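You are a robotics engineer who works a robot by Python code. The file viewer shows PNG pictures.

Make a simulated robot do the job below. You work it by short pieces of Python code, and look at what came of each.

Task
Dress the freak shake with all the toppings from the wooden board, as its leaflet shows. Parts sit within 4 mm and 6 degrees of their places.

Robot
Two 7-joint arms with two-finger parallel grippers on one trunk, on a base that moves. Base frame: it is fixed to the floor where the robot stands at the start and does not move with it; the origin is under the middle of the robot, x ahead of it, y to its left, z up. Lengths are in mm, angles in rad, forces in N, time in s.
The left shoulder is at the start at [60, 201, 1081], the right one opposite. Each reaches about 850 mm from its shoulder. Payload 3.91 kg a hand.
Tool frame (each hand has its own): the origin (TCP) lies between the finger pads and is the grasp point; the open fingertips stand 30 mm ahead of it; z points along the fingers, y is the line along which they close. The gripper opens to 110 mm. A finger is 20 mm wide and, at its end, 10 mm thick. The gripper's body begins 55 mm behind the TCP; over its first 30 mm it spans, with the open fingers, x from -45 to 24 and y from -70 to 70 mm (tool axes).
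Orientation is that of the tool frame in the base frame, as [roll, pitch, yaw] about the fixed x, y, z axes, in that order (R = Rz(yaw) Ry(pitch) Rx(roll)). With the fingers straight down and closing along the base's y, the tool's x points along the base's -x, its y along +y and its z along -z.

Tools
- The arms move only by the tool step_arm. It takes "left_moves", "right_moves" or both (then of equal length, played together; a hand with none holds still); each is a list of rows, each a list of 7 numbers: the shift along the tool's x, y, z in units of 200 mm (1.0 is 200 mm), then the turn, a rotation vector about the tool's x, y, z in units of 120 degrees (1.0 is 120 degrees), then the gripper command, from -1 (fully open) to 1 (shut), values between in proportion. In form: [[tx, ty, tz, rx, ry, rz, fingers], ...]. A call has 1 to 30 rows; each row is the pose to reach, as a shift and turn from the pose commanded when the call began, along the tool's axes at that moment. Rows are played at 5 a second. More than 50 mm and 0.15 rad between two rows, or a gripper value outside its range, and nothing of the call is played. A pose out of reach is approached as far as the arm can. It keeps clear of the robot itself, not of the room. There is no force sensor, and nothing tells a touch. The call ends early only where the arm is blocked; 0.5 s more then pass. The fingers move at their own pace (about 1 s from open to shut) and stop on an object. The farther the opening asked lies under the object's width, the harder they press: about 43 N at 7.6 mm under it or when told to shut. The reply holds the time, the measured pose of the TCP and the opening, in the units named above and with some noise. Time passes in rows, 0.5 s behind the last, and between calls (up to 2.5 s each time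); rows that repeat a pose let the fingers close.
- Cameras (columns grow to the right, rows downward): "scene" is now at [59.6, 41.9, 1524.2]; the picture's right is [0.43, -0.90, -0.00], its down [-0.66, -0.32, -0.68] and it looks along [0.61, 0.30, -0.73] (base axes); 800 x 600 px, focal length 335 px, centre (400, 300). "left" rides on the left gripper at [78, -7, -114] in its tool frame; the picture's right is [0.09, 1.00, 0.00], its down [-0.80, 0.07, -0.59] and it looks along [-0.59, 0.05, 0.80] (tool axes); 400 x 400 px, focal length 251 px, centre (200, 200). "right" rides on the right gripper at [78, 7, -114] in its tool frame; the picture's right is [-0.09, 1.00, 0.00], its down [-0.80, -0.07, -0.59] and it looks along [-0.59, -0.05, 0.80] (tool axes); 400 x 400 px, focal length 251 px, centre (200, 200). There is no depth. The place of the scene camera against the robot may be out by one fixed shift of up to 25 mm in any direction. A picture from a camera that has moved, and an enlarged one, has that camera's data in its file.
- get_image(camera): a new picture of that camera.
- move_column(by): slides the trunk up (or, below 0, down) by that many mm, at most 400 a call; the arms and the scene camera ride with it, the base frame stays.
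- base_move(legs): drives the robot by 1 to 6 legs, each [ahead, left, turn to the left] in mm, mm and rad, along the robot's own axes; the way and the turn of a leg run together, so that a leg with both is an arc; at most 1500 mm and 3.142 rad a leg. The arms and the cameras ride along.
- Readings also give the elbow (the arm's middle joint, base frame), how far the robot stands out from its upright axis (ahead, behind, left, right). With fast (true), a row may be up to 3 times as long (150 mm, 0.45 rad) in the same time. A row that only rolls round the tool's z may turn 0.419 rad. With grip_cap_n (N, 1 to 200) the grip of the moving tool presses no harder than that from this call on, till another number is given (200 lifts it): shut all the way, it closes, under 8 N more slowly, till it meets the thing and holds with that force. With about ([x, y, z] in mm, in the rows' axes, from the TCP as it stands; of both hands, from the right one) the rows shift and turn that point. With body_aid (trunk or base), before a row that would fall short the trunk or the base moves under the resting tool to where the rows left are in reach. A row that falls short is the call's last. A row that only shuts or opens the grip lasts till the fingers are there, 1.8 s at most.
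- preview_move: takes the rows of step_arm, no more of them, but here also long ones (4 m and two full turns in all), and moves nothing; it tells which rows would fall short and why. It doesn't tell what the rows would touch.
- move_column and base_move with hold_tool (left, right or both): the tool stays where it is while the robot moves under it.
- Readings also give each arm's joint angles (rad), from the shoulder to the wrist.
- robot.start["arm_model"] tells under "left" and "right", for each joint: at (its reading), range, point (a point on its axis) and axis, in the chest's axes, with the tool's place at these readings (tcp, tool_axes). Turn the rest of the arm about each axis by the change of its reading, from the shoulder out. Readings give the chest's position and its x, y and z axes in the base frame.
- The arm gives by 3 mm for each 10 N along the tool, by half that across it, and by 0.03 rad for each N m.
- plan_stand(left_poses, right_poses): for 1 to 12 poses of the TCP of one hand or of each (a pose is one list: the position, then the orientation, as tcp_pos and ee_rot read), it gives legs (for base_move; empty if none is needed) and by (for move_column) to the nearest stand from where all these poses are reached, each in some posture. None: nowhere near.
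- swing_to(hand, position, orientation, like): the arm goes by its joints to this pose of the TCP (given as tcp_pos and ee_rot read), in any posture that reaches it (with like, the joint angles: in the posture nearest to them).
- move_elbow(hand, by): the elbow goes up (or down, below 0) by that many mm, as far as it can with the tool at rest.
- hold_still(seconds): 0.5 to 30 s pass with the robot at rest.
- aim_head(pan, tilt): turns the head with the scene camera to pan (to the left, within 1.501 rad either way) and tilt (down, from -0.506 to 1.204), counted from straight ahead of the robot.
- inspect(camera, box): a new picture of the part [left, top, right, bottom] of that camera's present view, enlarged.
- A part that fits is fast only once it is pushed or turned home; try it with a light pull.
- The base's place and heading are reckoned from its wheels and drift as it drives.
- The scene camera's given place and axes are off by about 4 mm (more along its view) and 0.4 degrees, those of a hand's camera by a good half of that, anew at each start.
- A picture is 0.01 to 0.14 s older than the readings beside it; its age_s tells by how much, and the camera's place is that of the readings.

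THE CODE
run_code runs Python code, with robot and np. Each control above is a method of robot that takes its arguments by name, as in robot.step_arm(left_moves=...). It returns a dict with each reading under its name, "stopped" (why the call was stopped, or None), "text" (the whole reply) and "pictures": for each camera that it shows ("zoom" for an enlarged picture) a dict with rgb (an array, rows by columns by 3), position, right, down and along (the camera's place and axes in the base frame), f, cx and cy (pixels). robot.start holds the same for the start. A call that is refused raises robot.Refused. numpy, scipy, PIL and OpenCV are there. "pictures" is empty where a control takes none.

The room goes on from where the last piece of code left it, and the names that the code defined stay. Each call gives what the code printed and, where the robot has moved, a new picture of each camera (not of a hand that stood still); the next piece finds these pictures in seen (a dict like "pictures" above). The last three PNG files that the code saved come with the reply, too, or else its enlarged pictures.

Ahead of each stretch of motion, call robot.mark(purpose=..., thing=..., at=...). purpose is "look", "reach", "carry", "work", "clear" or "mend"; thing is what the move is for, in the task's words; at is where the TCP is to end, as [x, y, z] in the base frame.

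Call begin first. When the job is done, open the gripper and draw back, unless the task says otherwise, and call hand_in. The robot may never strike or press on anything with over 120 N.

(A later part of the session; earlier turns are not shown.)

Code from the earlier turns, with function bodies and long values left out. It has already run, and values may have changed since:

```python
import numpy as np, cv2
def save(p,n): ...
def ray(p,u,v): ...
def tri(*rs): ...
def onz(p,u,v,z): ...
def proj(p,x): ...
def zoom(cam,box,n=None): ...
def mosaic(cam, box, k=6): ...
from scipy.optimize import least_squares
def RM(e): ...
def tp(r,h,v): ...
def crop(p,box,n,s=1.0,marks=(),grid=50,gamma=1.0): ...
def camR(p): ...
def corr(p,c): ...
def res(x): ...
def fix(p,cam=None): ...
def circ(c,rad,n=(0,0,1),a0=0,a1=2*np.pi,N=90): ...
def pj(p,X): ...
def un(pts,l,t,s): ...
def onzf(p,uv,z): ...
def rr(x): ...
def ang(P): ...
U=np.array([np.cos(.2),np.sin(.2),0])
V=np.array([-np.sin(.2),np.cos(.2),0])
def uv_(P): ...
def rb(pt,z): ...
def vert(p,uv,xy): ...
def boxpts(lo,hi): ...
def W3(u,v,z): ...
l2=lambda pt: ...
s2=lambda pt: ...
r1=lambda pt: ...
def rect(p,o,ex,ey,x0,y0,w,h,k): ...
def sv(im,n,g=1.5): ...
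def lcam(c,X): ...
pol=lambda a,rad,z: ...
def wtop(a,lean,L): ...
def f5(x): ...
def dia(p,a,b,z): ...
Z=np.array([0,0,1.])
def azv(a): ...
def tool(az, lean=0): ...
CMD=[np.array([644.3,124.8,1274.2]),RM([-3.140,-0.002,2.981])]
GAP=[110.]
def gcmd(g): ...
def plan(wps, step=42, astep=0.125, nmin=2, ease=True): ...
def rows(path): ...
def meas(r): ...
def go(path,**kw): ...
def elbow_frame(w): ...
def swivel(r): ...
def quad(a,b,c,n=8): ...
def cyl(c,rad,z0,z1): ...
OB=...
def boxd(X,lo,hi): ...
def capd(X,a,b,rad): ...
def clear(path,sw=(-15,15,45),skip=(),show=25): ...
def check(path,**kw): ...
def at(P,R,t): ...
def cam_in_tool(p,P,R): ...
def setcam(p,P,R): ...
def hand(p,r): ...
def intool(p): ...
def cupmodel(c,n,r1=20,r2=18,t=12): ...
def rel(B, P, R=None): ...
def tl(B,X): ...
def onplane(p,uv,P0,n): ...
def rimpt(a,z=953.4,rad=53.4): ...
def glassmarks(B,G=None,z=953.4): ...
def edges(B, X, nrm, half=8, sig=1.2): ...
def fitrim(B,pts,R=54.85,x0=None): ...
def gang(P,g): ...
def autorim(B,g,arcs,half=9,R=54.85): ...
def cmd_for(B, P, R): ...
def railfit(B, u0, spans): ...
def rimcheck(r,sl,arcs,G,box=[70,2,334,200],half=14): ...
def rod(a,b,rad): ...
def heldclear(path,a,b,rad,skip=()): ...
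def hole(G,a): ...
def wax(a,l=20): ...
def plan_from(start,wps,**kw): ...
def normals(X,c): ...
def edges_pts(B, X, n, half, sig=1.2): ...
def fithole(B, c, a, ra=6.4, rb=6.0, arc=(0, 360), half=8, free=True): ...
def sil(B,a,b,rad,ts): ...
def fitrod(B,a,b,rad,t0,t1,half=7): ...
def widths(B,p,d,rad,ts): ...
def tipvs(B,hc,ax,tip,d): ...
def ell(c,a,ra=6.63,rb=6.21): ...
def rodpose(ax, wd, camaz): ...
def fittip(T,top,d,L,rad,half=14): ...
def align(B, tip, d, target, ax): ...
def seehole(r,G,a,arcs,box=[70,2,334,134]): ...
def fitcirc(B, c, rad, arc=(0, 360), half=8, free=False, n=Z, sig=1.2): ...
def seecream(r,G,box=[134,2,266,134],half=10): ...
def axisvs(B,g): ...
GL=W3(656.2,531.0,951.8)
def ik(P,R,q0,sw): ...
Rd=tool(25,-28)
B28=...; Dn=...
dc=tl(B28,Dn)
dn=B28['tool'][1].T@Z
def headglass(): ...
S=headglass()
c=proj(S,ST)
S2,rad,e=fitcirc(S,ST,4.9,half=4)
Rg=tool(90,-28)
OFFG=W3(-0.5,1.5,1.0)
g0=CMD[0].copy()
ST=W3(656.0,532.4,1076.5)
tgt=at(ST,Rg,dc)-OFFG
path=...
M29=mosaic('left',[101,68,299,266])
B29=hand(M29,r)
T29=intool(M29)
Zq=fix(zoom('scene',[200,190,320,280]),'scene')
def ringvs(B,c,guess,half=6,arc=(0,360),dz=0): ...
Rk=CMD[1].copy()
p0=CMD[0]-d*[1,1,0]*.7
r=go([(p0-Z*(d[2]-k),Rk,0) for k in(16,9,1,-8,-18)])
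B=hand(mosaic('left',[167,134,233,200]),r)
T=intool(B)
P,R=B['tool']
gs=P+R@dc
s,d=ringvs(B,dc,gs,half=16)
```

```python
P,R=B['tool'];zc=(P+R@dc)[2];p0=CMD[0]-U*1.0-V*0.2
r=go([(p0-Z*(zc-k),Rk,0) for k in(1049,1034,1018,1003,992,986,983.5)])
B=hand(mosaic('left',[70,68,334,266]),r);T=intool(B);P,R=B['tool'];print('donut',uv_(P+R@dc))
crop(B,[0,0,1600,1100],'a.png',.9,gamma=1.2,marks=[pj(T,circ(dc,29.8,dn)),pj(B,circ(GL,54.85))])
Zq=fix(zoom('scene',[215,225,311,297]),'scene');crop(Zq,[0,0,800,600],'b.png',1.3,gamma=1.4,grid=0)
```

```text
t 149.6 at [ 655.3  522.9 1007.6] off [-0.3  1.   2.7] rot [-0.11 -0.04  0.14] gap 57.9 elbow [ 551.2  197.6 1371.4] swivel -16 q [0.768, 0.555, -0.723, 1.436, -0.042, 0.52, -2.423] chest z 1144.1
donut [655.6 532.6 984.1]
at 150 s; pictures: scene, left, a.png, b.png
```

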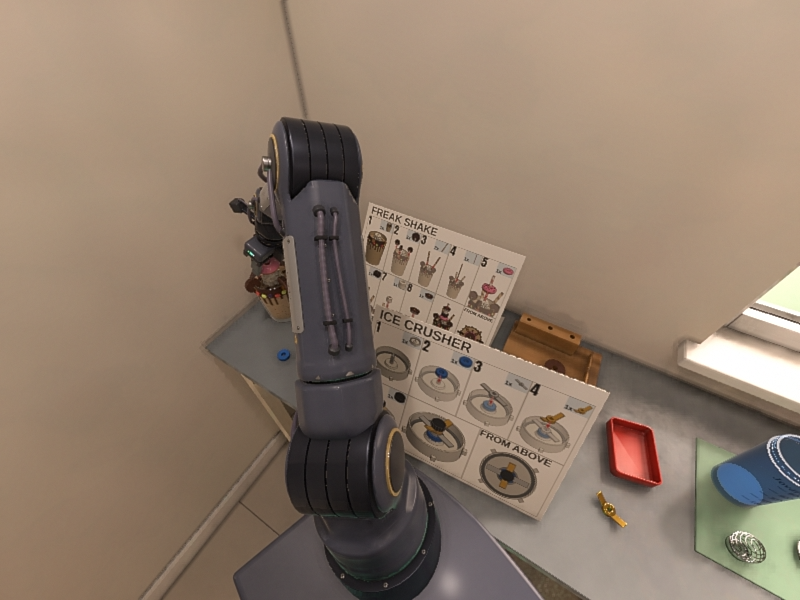

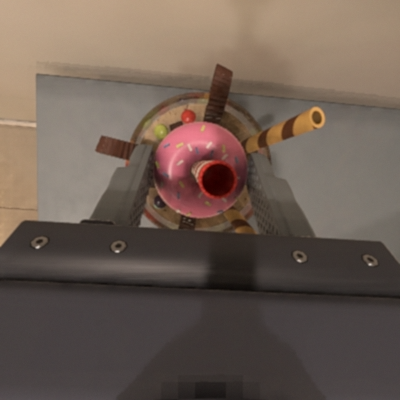

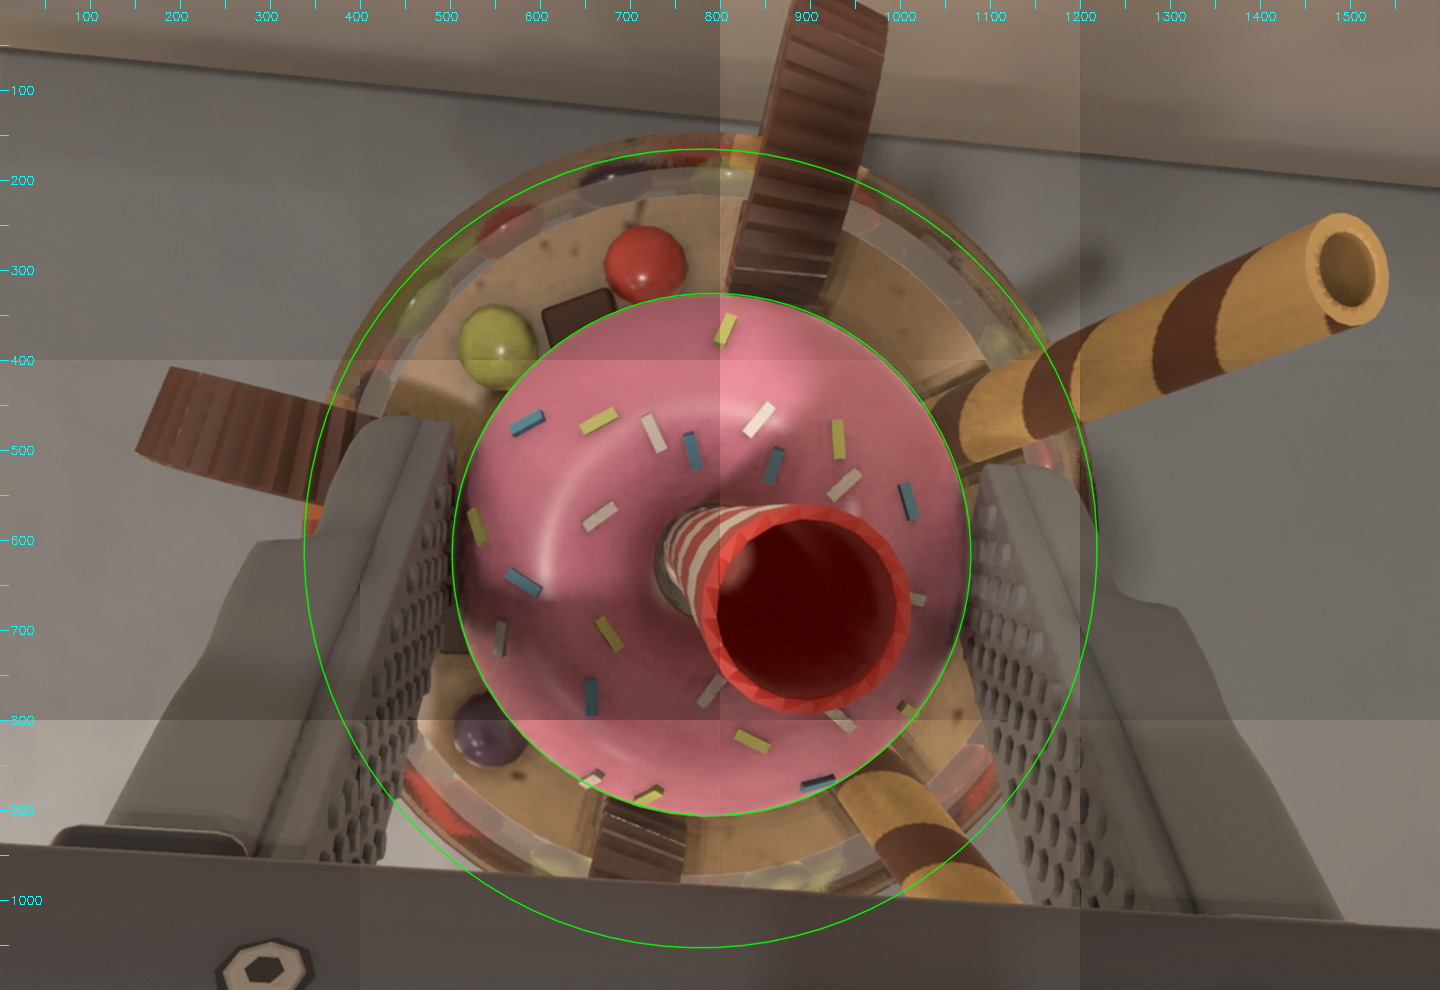

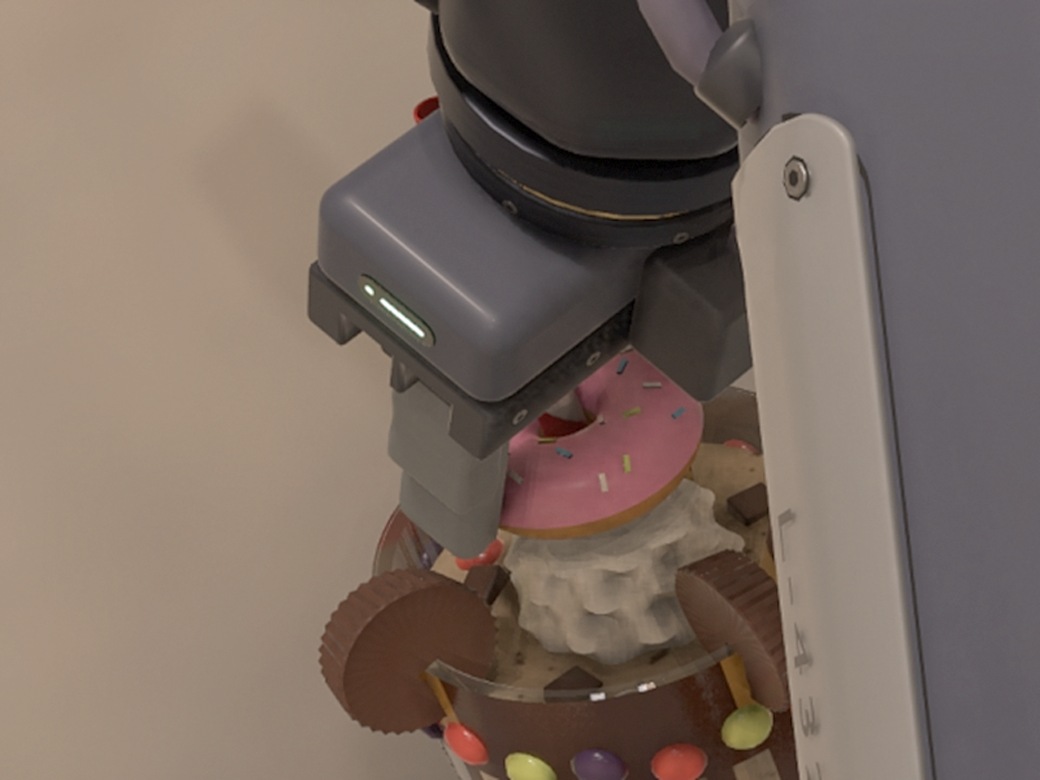

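```python
p0=CMD[0].copy()
robot.mark(purpose='clear',thing='donut',at=list((p0+Z*115).round(0)))
r=go([(p0,Rk,68)])
B=hand(mosaic('left',[70,68,334,266]),r);g=autorim(B,GL+2*V,[(45,62),(98,150),(-10,10)],half=14)
Dn,rad,e=fitcirc(B,g+22*Z,29.75,arc=(40,150),half=10,free=True);print('donut',uv_(Dn-g),rad,e)
crop(B,[200,100,1400,1000],'a.png',1,gamma=1.2,marks=[pj(B,circ(Dn,29.75)),pj(B,circ(g,54.85))])
OB['donutG']=cyl(uv_(GL)[:2],30,970,982)
dc=np.array([-2,0,24.]);Rb=tool(102.8,-28);OFFB=W3(-0.5,1.5,0.8)
gB=at(W3(751.9,-105,825.7),Rb,dc)-OFFB
path=plan([(p0+Z*45,Rk,66),(p0+Z*118-V*35,Rk,60),(W3(715,300,1160),tool(95,-28),54),(W3(765,-60,1130),Rb,48),(gB+Z*130+U*6,Rb,48),(gB+Z*30,Rb,48)],step=44)
check(path+[(gB,Rb,48)],show=35,sw=(-10,5,20))
for R_,P in[(tool(90,-28),(736.5,-271.4,825.7)),(tool(70,-28),(736.5,-271.4,825.7)),(tool(120,-28),(736.5,-271.4,825.7)),(tool(90,0),(736.5,-271.4,825.7))]:
    keep=(CMD[0],CMD[1],GAP[0]);q=at(W3(*P),R_,dc);CMD[0],CMD[1],GAP[0]=q+Z*20,R_,42;clear([(q,R_,42)],show=45,sw=(-10,5,20),skip=('board','marsh'));CMD[0],CMD[1],GAP[0]=keep
```

```text
t 150.4 at [ 655.4  523.4 1007.6] off [-0.2  1.5  2.7] rot [-0.07 -0.04  0.19] gap 68.3 elbow [ 551.2  197.6 1371.4] swivel -16 q [0.77, 0.557, -0.723, 1.433, -0.042, 0.522, -2.423] chest z 1144.1
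rim [656.1 533.9 951.6] n 61 mad 0.057
donut [-0.4 -0.3 22. ] 29.87 0.021
rows 25 wrist reach 503 {'ice/finger': (26.9, 24), 'ice/body': (21.3, 24), 'ice/arm-10': (27.4, 24), 'brownie/finger': (5.6, 24), 'glass/finger': (24.7, 0), 'board/finger': (1.9, 24), 'cupF/finger': (15.3, 0), 'wafR/finger': (19.6, 0), 'wafL/finger': (12.0, 0), 'straw/finger': (26.9, 2), 'straw/body': (8.3, 0), 'straw/wrist': (34.6, 0), 'donutG/finger': (5.3, 0)}
every row is in reach
rows 1 wrist reach 577 {'ice/finger': (25.2, 0), 'ice/cam': (40.7, 0), 'ice/arm-10': (34.0, 0), 'ice/arm5': (26.3, 0), 'ice/arm20': (17.9, 0)}
rows 1 wrist reach 549 {'ice/finger': (20.0, 0), 'ice/body': (29.1, 0), 'ice/arm-10': (40.4, 0), 'ice/arm5': (30.2, 0), 'ice/arm20': (18.6, 0)}
rows 1 wrist reach 604 {'ice/finger': (39.2, 0), 'ice/cam': (33.2, 0), 'ice/arm-10': (18.8, 0), 'ice/arm5': (18.4, 0), 'ice/arm20': (18.2, 0)}
rows 1 wrist reach 500 {'ice/finger': (23.4, 0), 'ice/body': (9.2, 0), 'ice/cam': (35.9, 0), 'ice/wrist': (25.3, 0), 'ice/arm-10': (8.0, 0), 'ice/arm5': (12.4, 0), 'ice/arm20': (16.0, 0)}
at 151 s; pictures: scene, left, a.png
```

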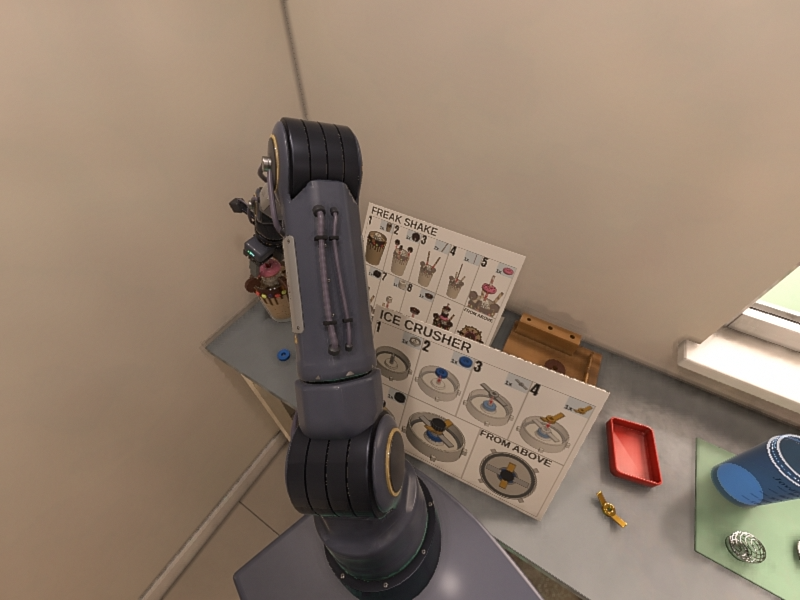

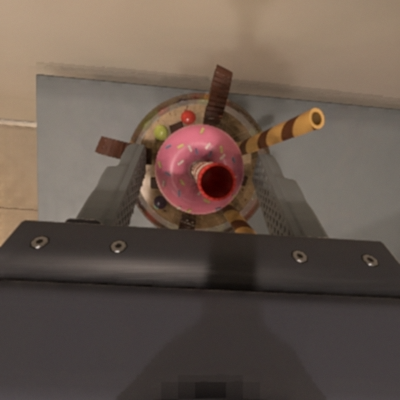

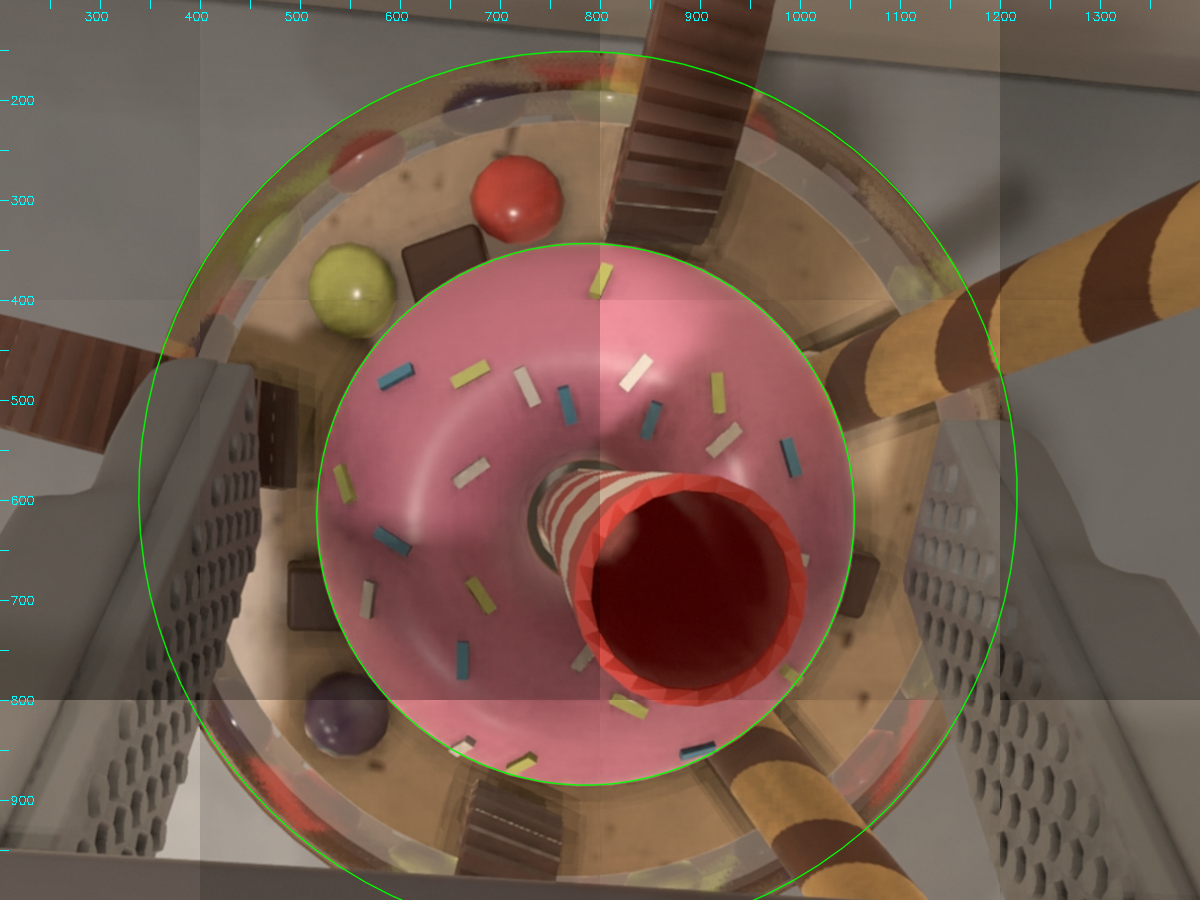

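```python
robot.mark(purpose='reach',thing='brownie',at=list(gB.round(0)))
r=go(path)
M30=mosaic('left',[101,68,299,266]);B30=hand(M30,r);print(uv_(B30['tool'][0]-CMD[0]))
def square(c,az,s=17.5): return np.array([c+s*np.sqrt(2)*azv(az+45+90*k) for k in range(5)])
crop(B30,[0,0,1200,1000],'a.png',1.1,gamma=1.6,marks=[pj(B30,square(W3(751.9,-105,837.3),12.8)),pj(B30,circ(W3(751.9,-105,837.3),6.6))])
Zq=fix(zoom('scene',[215,215,335,305]),'scene');crop(Zq,[0,0,800,600],'b.png',1.3,gamma=1.4,grid=0)
```

```text
t 156.5 at [ 752.3 -115.4  877.2] off [-2.2  0.4  0.2] rot [-0.29  0.13  0.16] gap 48.7 elbow [ 591.9 -142.7 1305.3] swivel -10 q [-0.45, 1.213, -0.56, 1.419, -0.206, 1.0, -0.672] chest z 1145.9
[-2.1  1.8  0.9]
at 156 s; pictures: scene, left, a.png, b.png
```

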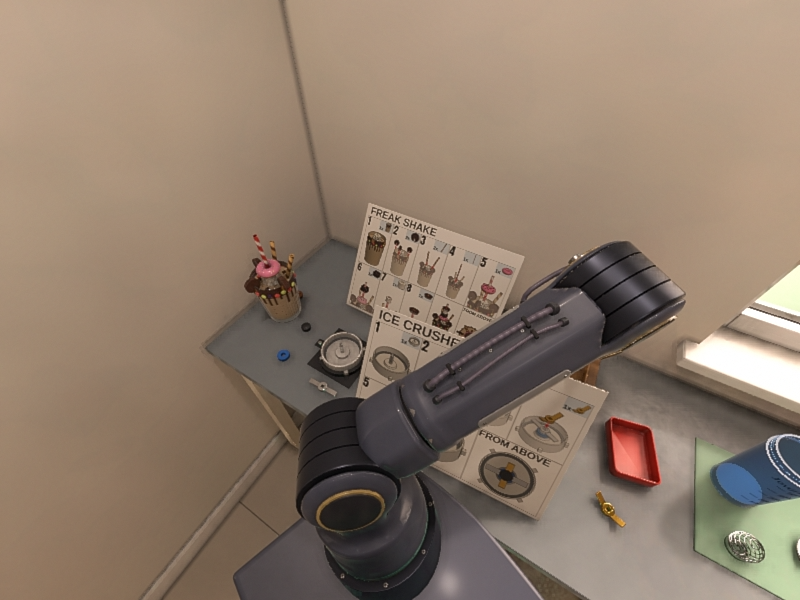

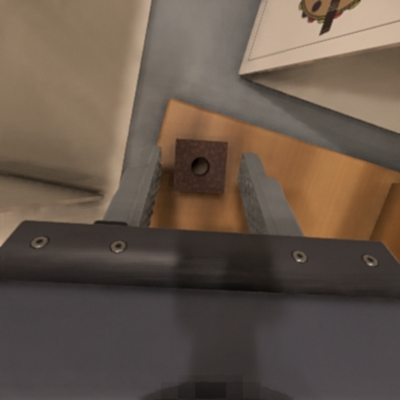

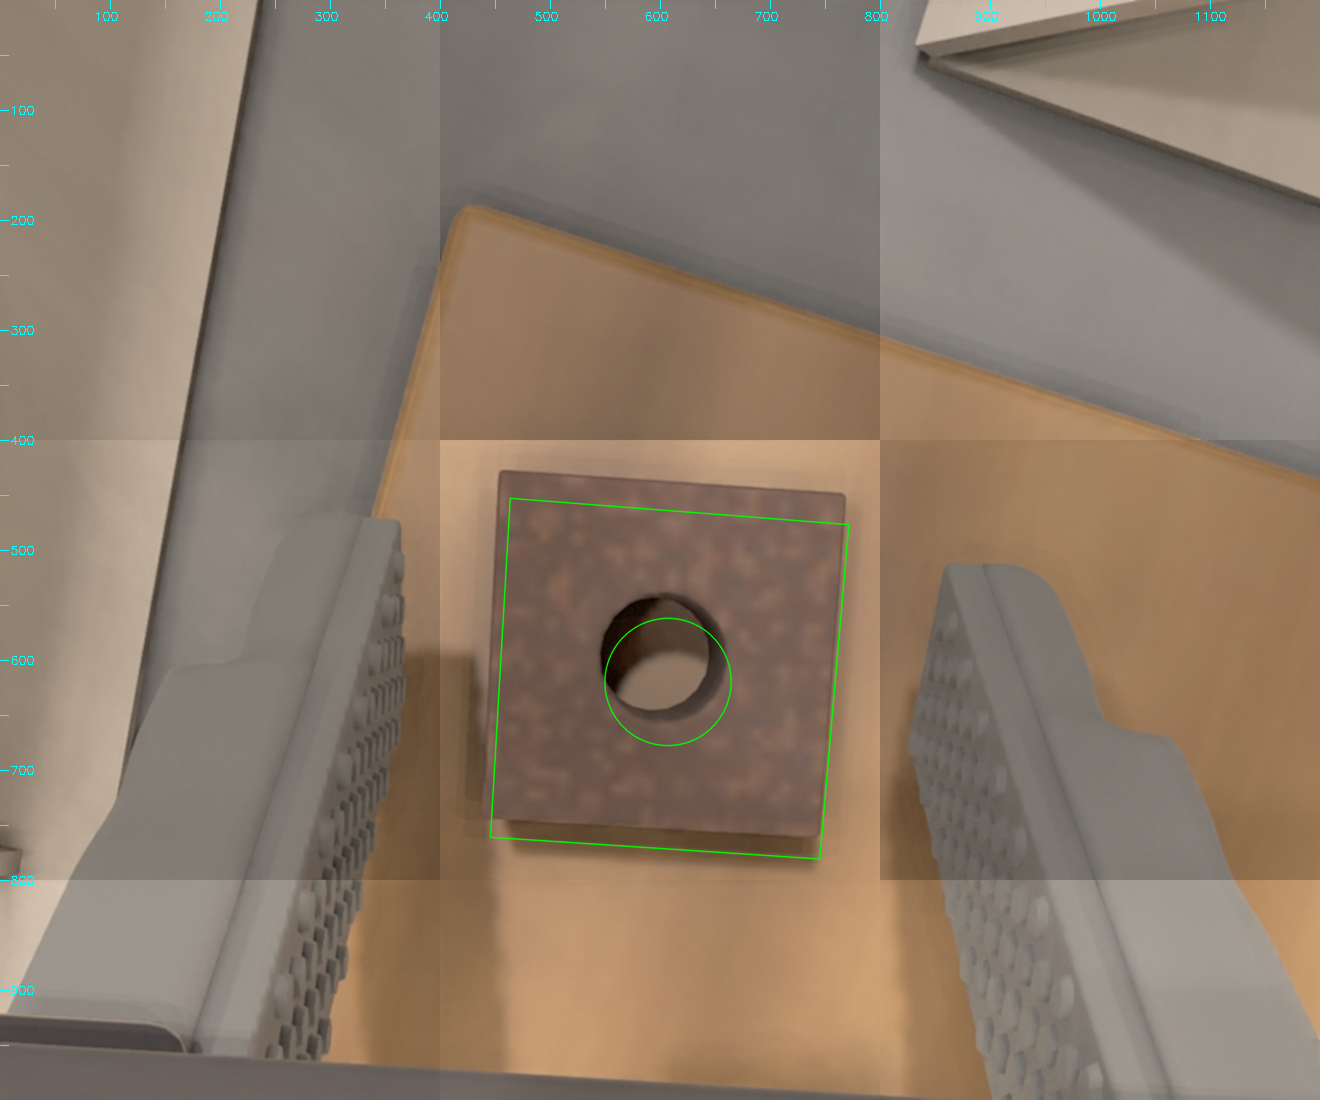

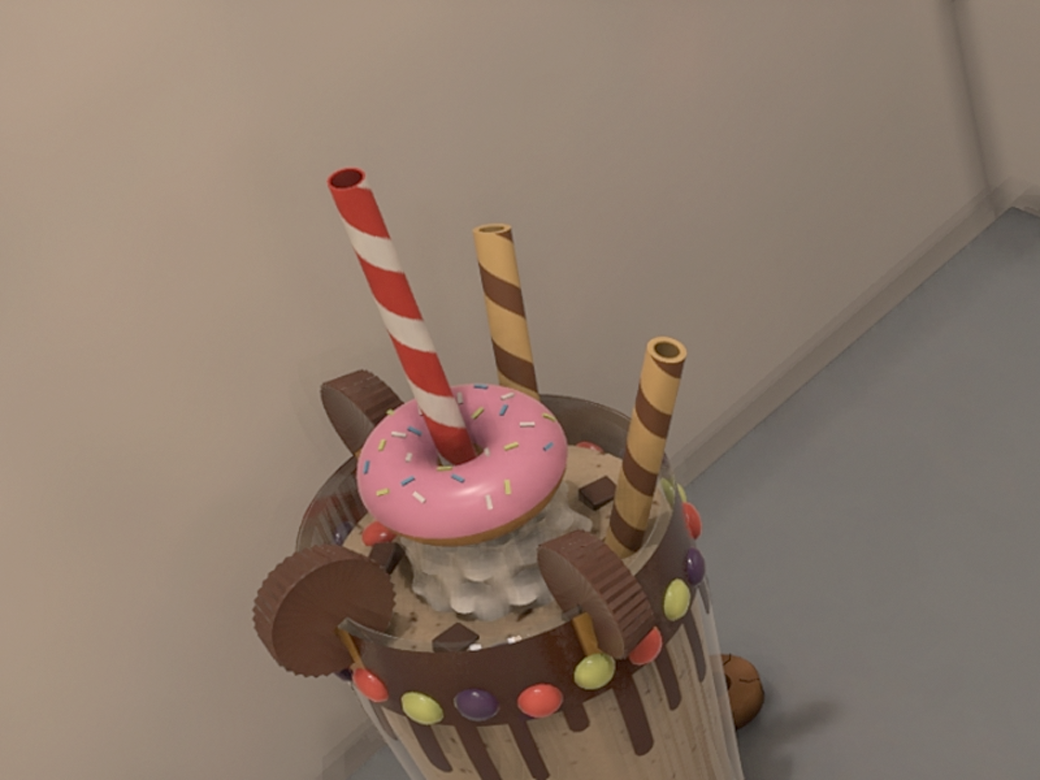

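```python
Cq=np.array([onzf(B30,un(pt,0,0,1.1),837.3) for pt in[(499,470),(846,493),(820,837),(483,819)]]);Bc=Cq.mean(0)
print(uv_(Bc),[np.linalg.norm(Cq[i]-Cq[i-1]).round(1) for i in range(4)],[gang(Cq[i],Cq[i-1])[0]%90 for i in range(4)])
gB=rel(B30,at(np.r_[Bc[:2],825.7],Rb,dc))-V*0.3
r=go(plan([(gB,Rb,48)],step=14));r=go([(gB,Rb,0)],grip_cap_n=12)
M31=mosaic('left',[134,101,266,233]);B31=hand(M31,r);T31=intool(M31);P,R=B31['tool']
gs=P+R@dc;gs[2]=837.3
crop(B31,[150,150,650,650],'a.png',2.2,gamma=1.8,marks=[pj(B31,square(gs,12.8,17.85)),pj(B31,circ(gs,6.55))],grid=25)
```

```text
[ 750.6 -102.7  837.3] [np.float64(35.9), np.float64(35.7), np.float64(35.8), np.float64(35.7)] [13.5, 13.5, 13.400000000000006, 13.599999999999994]
t 157.5 at [ 754.9 -111.6  846.6] off [ 0.   2.5 -0.3] rot [-0.29  0.13  0.16] gap 48.7 elbow [ 602.4 -146.1 1281.1] swivel -10 q [-0.417, 1.281, -0.548, 1.388, -0.204, 0.956, -0.658] chest z 1145.9
t 159.1 at [ 754.5 -112.1  846.4] off [-0.4  2.  -0.5] rot [ 0.01  0.48 -0.29] gap 35.5 elbow [ 599.9 -147.5 1279.1] swivel -11 q [-0.415, 1.285, -0.548, 1.381, -0.202, 0.969, -0.656] chest z 1145.9
at 159 s; pictures: scene, left, a.png
```

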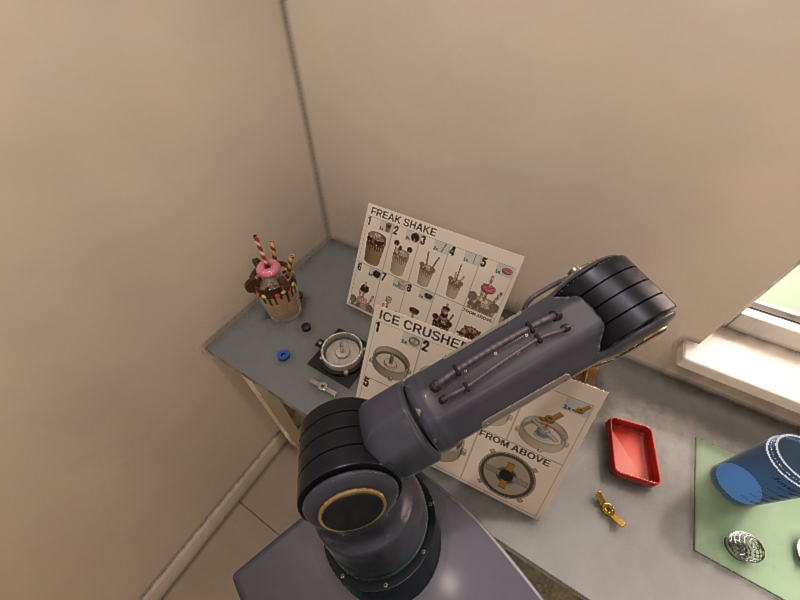

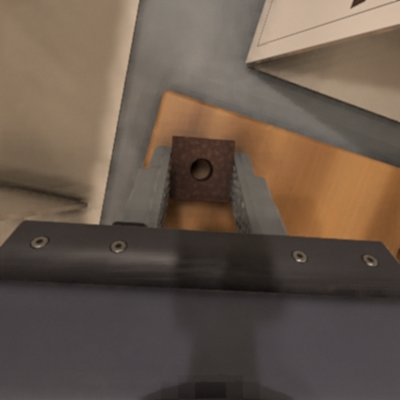

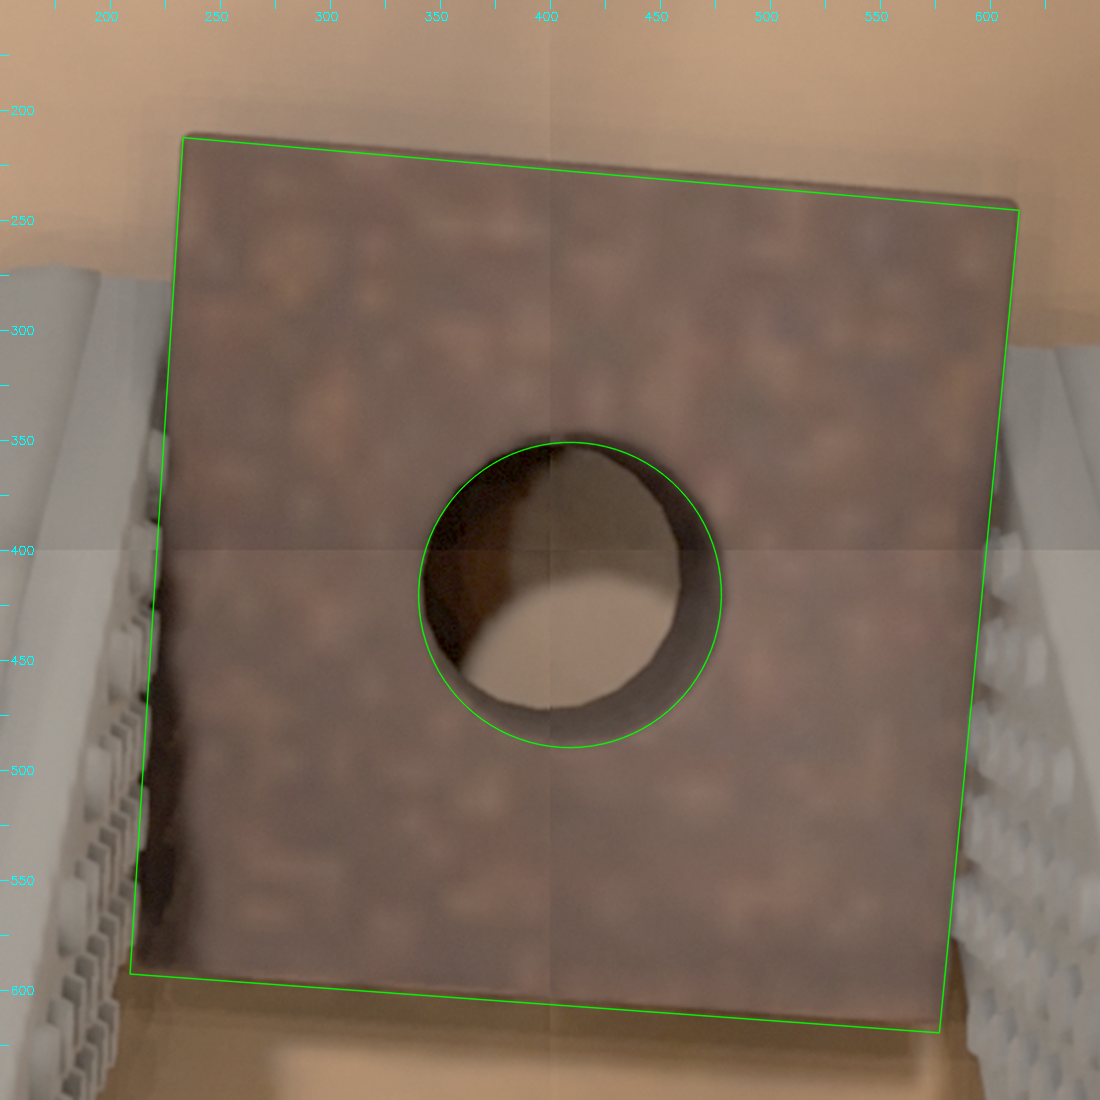

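```python
top=gs+0.35*azv(102.8);bot=tl(B31,top-23.3*Z);dn=R.T@Z;btop=tl(B31,top);print(bot,btop)
del OB['brownie']
Rg=tool(80.2,-28);OFFG=W3(-0.8,1.5,1.0);ST=W3(656.0,534.0,1076.5);tgt=at(ST,Rg,bot)-OFFG;g0=CMD[0].copy()
path=plan([(g0+Z*45,Rb,0),(W3(770,-90,1060),tool(100,-28),0),(W3(750,60,1165),tool(95,-28),0),(W3(680,400,1180),tool(83,-28),0),(tgt+Z*40-V*6,Rg,0)],step=43)[:-1]+[(tgt+Z*k,Rg,0) for k in(29,17,10)]
check(path,show=30);heldclear(path[:-3],(bot+btop)/2,(bot+btop)/2+[0,.1,0],28)
print(robot.preview_move(left_moves=rows(path+[(tgt-Z*k,Rg,0) for k in(30,60,92)]))['text'])
robot.mark(purpose='carry',thing='brownie down over the straw',at=list((tgt-Z*91).round(0)))
r=go(path)
def holeview(r,bot,rad=6.55,n='a.png'):
    B=hand(mosaic('left',[167,134,233,200]),r);T=intool(B)
    crop(B,[50,60,350,360],n,3.5,gamma=1.6,marks=[pj(T,circ(bot,rad,dn))],grid=25);return B
B=holeview(r,bot);print(uv_(B['tool'][0]-CMD[0]),proj(B,ST))
```

```text
[-7.206 -0.005 34.345] [ 3.892  0.008 13.858]
rows 25 wrist reach 511 {'ice/body': (23.6, 0), 'ice/arm-15': (29.5, 0), 'board/finger': (13.0, 0), 'straw/finger': (11.1, 24)}
every row is in reach
held {'board': (5.3, 0), 'straw': (27.3, 21)}
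every row is in reach
t 165.3 at [ 656.1  524.7 1121.3] off [1.  1.8 2.1] rot [-0.08 -0.04 -0.01] gap 35.5 elbow [ 507.1  172.5 1414.6] swivel -13 q [0.623, 0.367, -0.88, 1.36, 0.049, 0.733, -2.738] chest z 1145.8
[1.  2.3 2. ] [179.005 217.904]
at 165 s; pictures: scene, left, a.png
```

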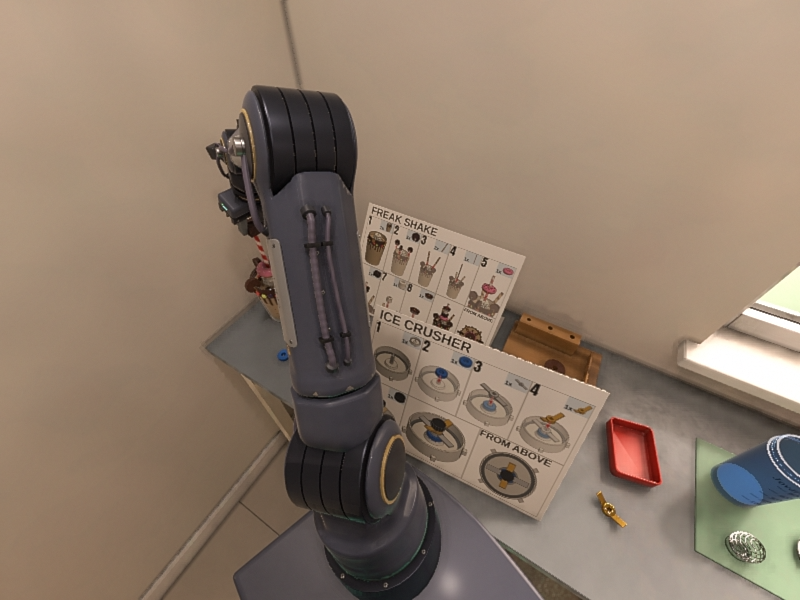

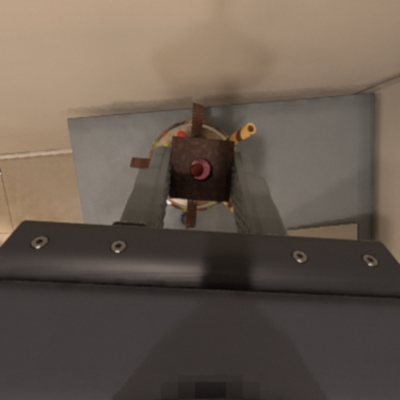

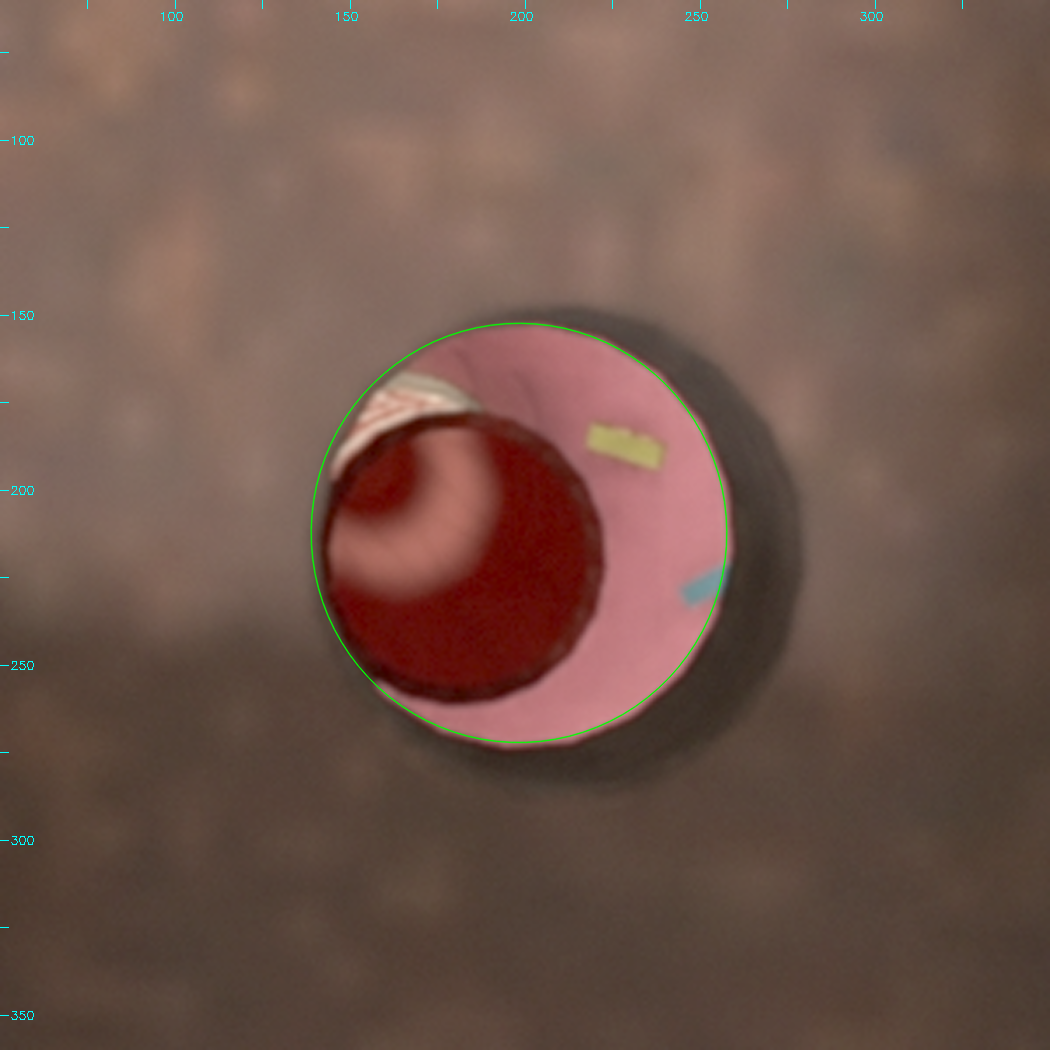

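```python
Rk=CMD[1].copy();bot=bot+[-0.1,0.13,0.05]
def off(B,c,px): P,R=B['tool'];s=onzf(B,px,1076.5);d=P+R@c-s;print('hole - straw top',uv_(d*10)/10);return s,d
s,d=off(B,bot,(181.1,219.4))
p0=CMD[0]-d*[1,1,0]*.9
r=go([(p0-Z*(d[2]-k),Rk,0) for k in(6.5,3)])
B=holeview(r,bot)
```

```text
hole - straw top [ 1.75  0.85 10.88]
t 166.1 at [ 653.1  524.1 1113. ] off [-0.4  2.   1.7] rot [-0.08 -0.04 -0.01] gap 35.5 elbow [ 509.1  166.6 1418. ] swivel -14 q [0.632, 0.372, -0.873, 1.377, 0.054, 0.71, -2.742] chest z 1145.8
at 166 s; pictures: scene, left, a.png
```

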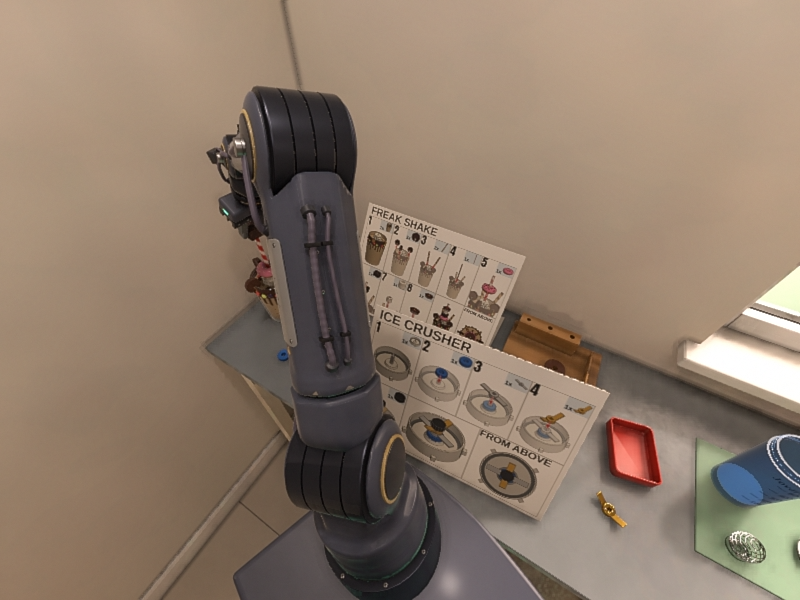

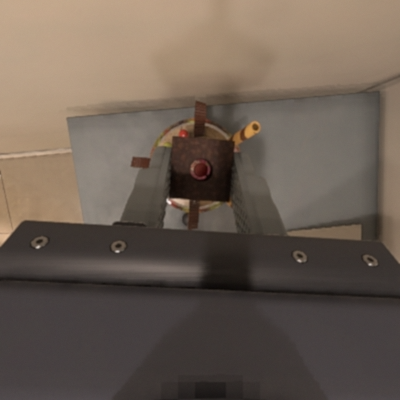

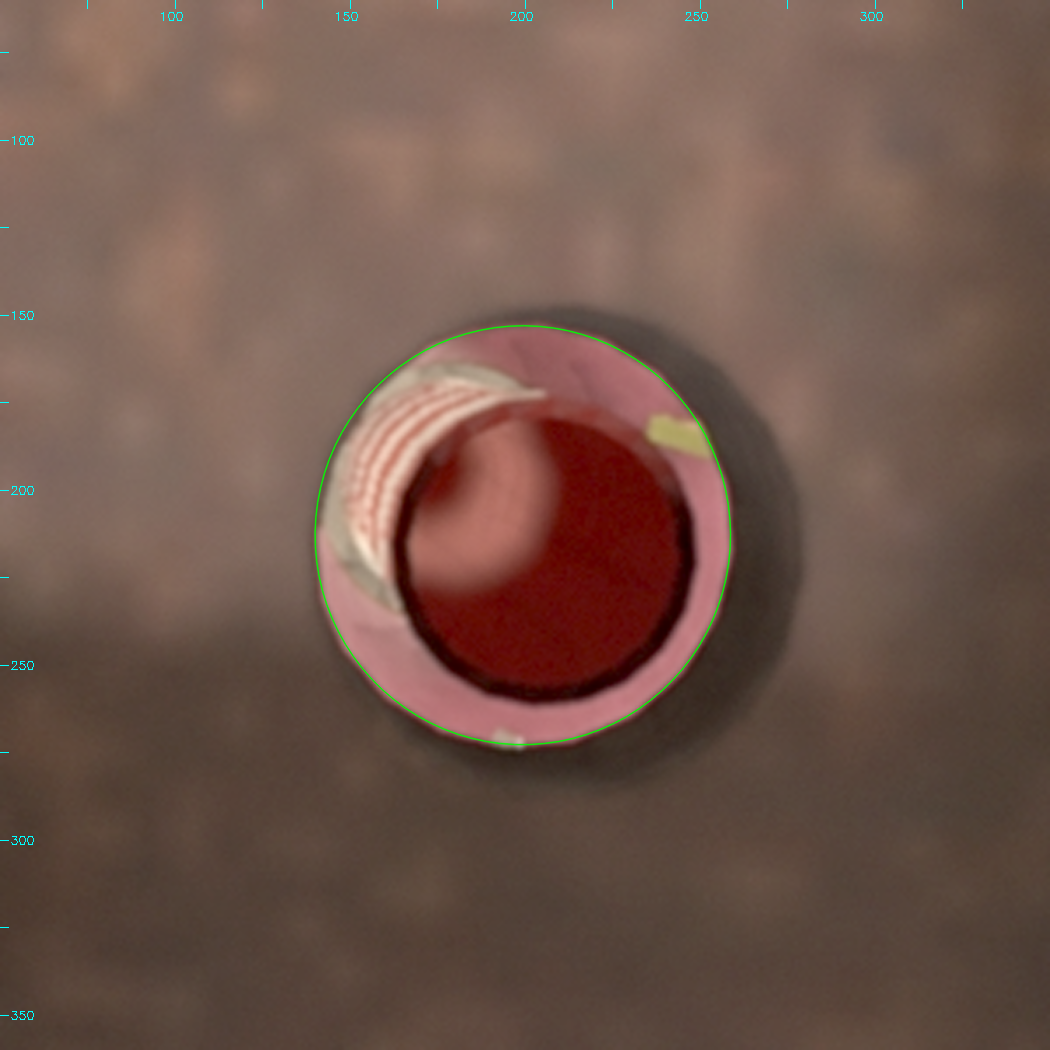

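```python
s,d=off(B,bot,(205.1,217.1))
p0=CMD[0]-d*[1,1,0]*.6;z0=CMD[0][2]-d[2]
def at_h(p,k): return (np.r_[p[:2],z0+k],Rk,0)
r=go([at_h(p0,k) for k in(0,-4,-9)])
B=holeview(r,bot,n='b.png');P,R=B['tool'];lag=(P+R@bot)[2]-1076.5+9;print('lag',lag.round(1))
if lag<2.0:
    p1=p0-V*0.6
    r=go([at_h(p0+(p1-p0)*(-k/91),k) for k in(-18,-33,-49,-65,-79,-87,-91,-92)])
    B=hand(mosaic('left',[70,68,334,266]),r);g=autorim(B,GL+2.5*V,[(45,62),(98,150),(-10,10)],half=16);P,R=B['tool'];print('brownie bottom vs rim centre',uv_(P+R@bot-g))
    crop(B,[200,100,1400,1000],'a.png',1,gamma=1.4,marks=[pj(intool(B),circ(btop,6.55,dn)),pj(B,circ(g,54.85))])
    Zq=fix(zoom('scene',[215,225,311,297]),'scene');crop(Zq,[0,0,800,600],'c.png',1.3,gamma=1.4,grid=0)
```

```text
hole - straw top [-0.72  0.59  3.08]
t 167.0 at [ 652.7  521.8 1099.4] off [-1.3  0.1  0.2] rot [-0.14 -0.04  0.09] gap 35.5 elbow [ 512.   171.1 1412.7] swivel -14 q [0.642, 0.387, -0.862, 1.398, 0.061, 0.677, -2.74] chest z 1145.8
lag -0.8
t 169.1 at [ 653.   522.7 1018.6] off [-1.   1.5  2.4] rot [-0.17  0.02  0.14] gap 35.5 elbow [ 536.7  198.5 1384.5] swivel -14 q [0.789, 0.496, -0.703, 1.477, 0.061, 0.473, -2.707] chest z 1143.6
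rim [655.8 534.  952.6] n 61 mad 0.021
brownie bottom vs rim centre [-0.3 -0.7 33. ]
at 172 s; pictures: scene, left, b.png, a.png, c.png
```

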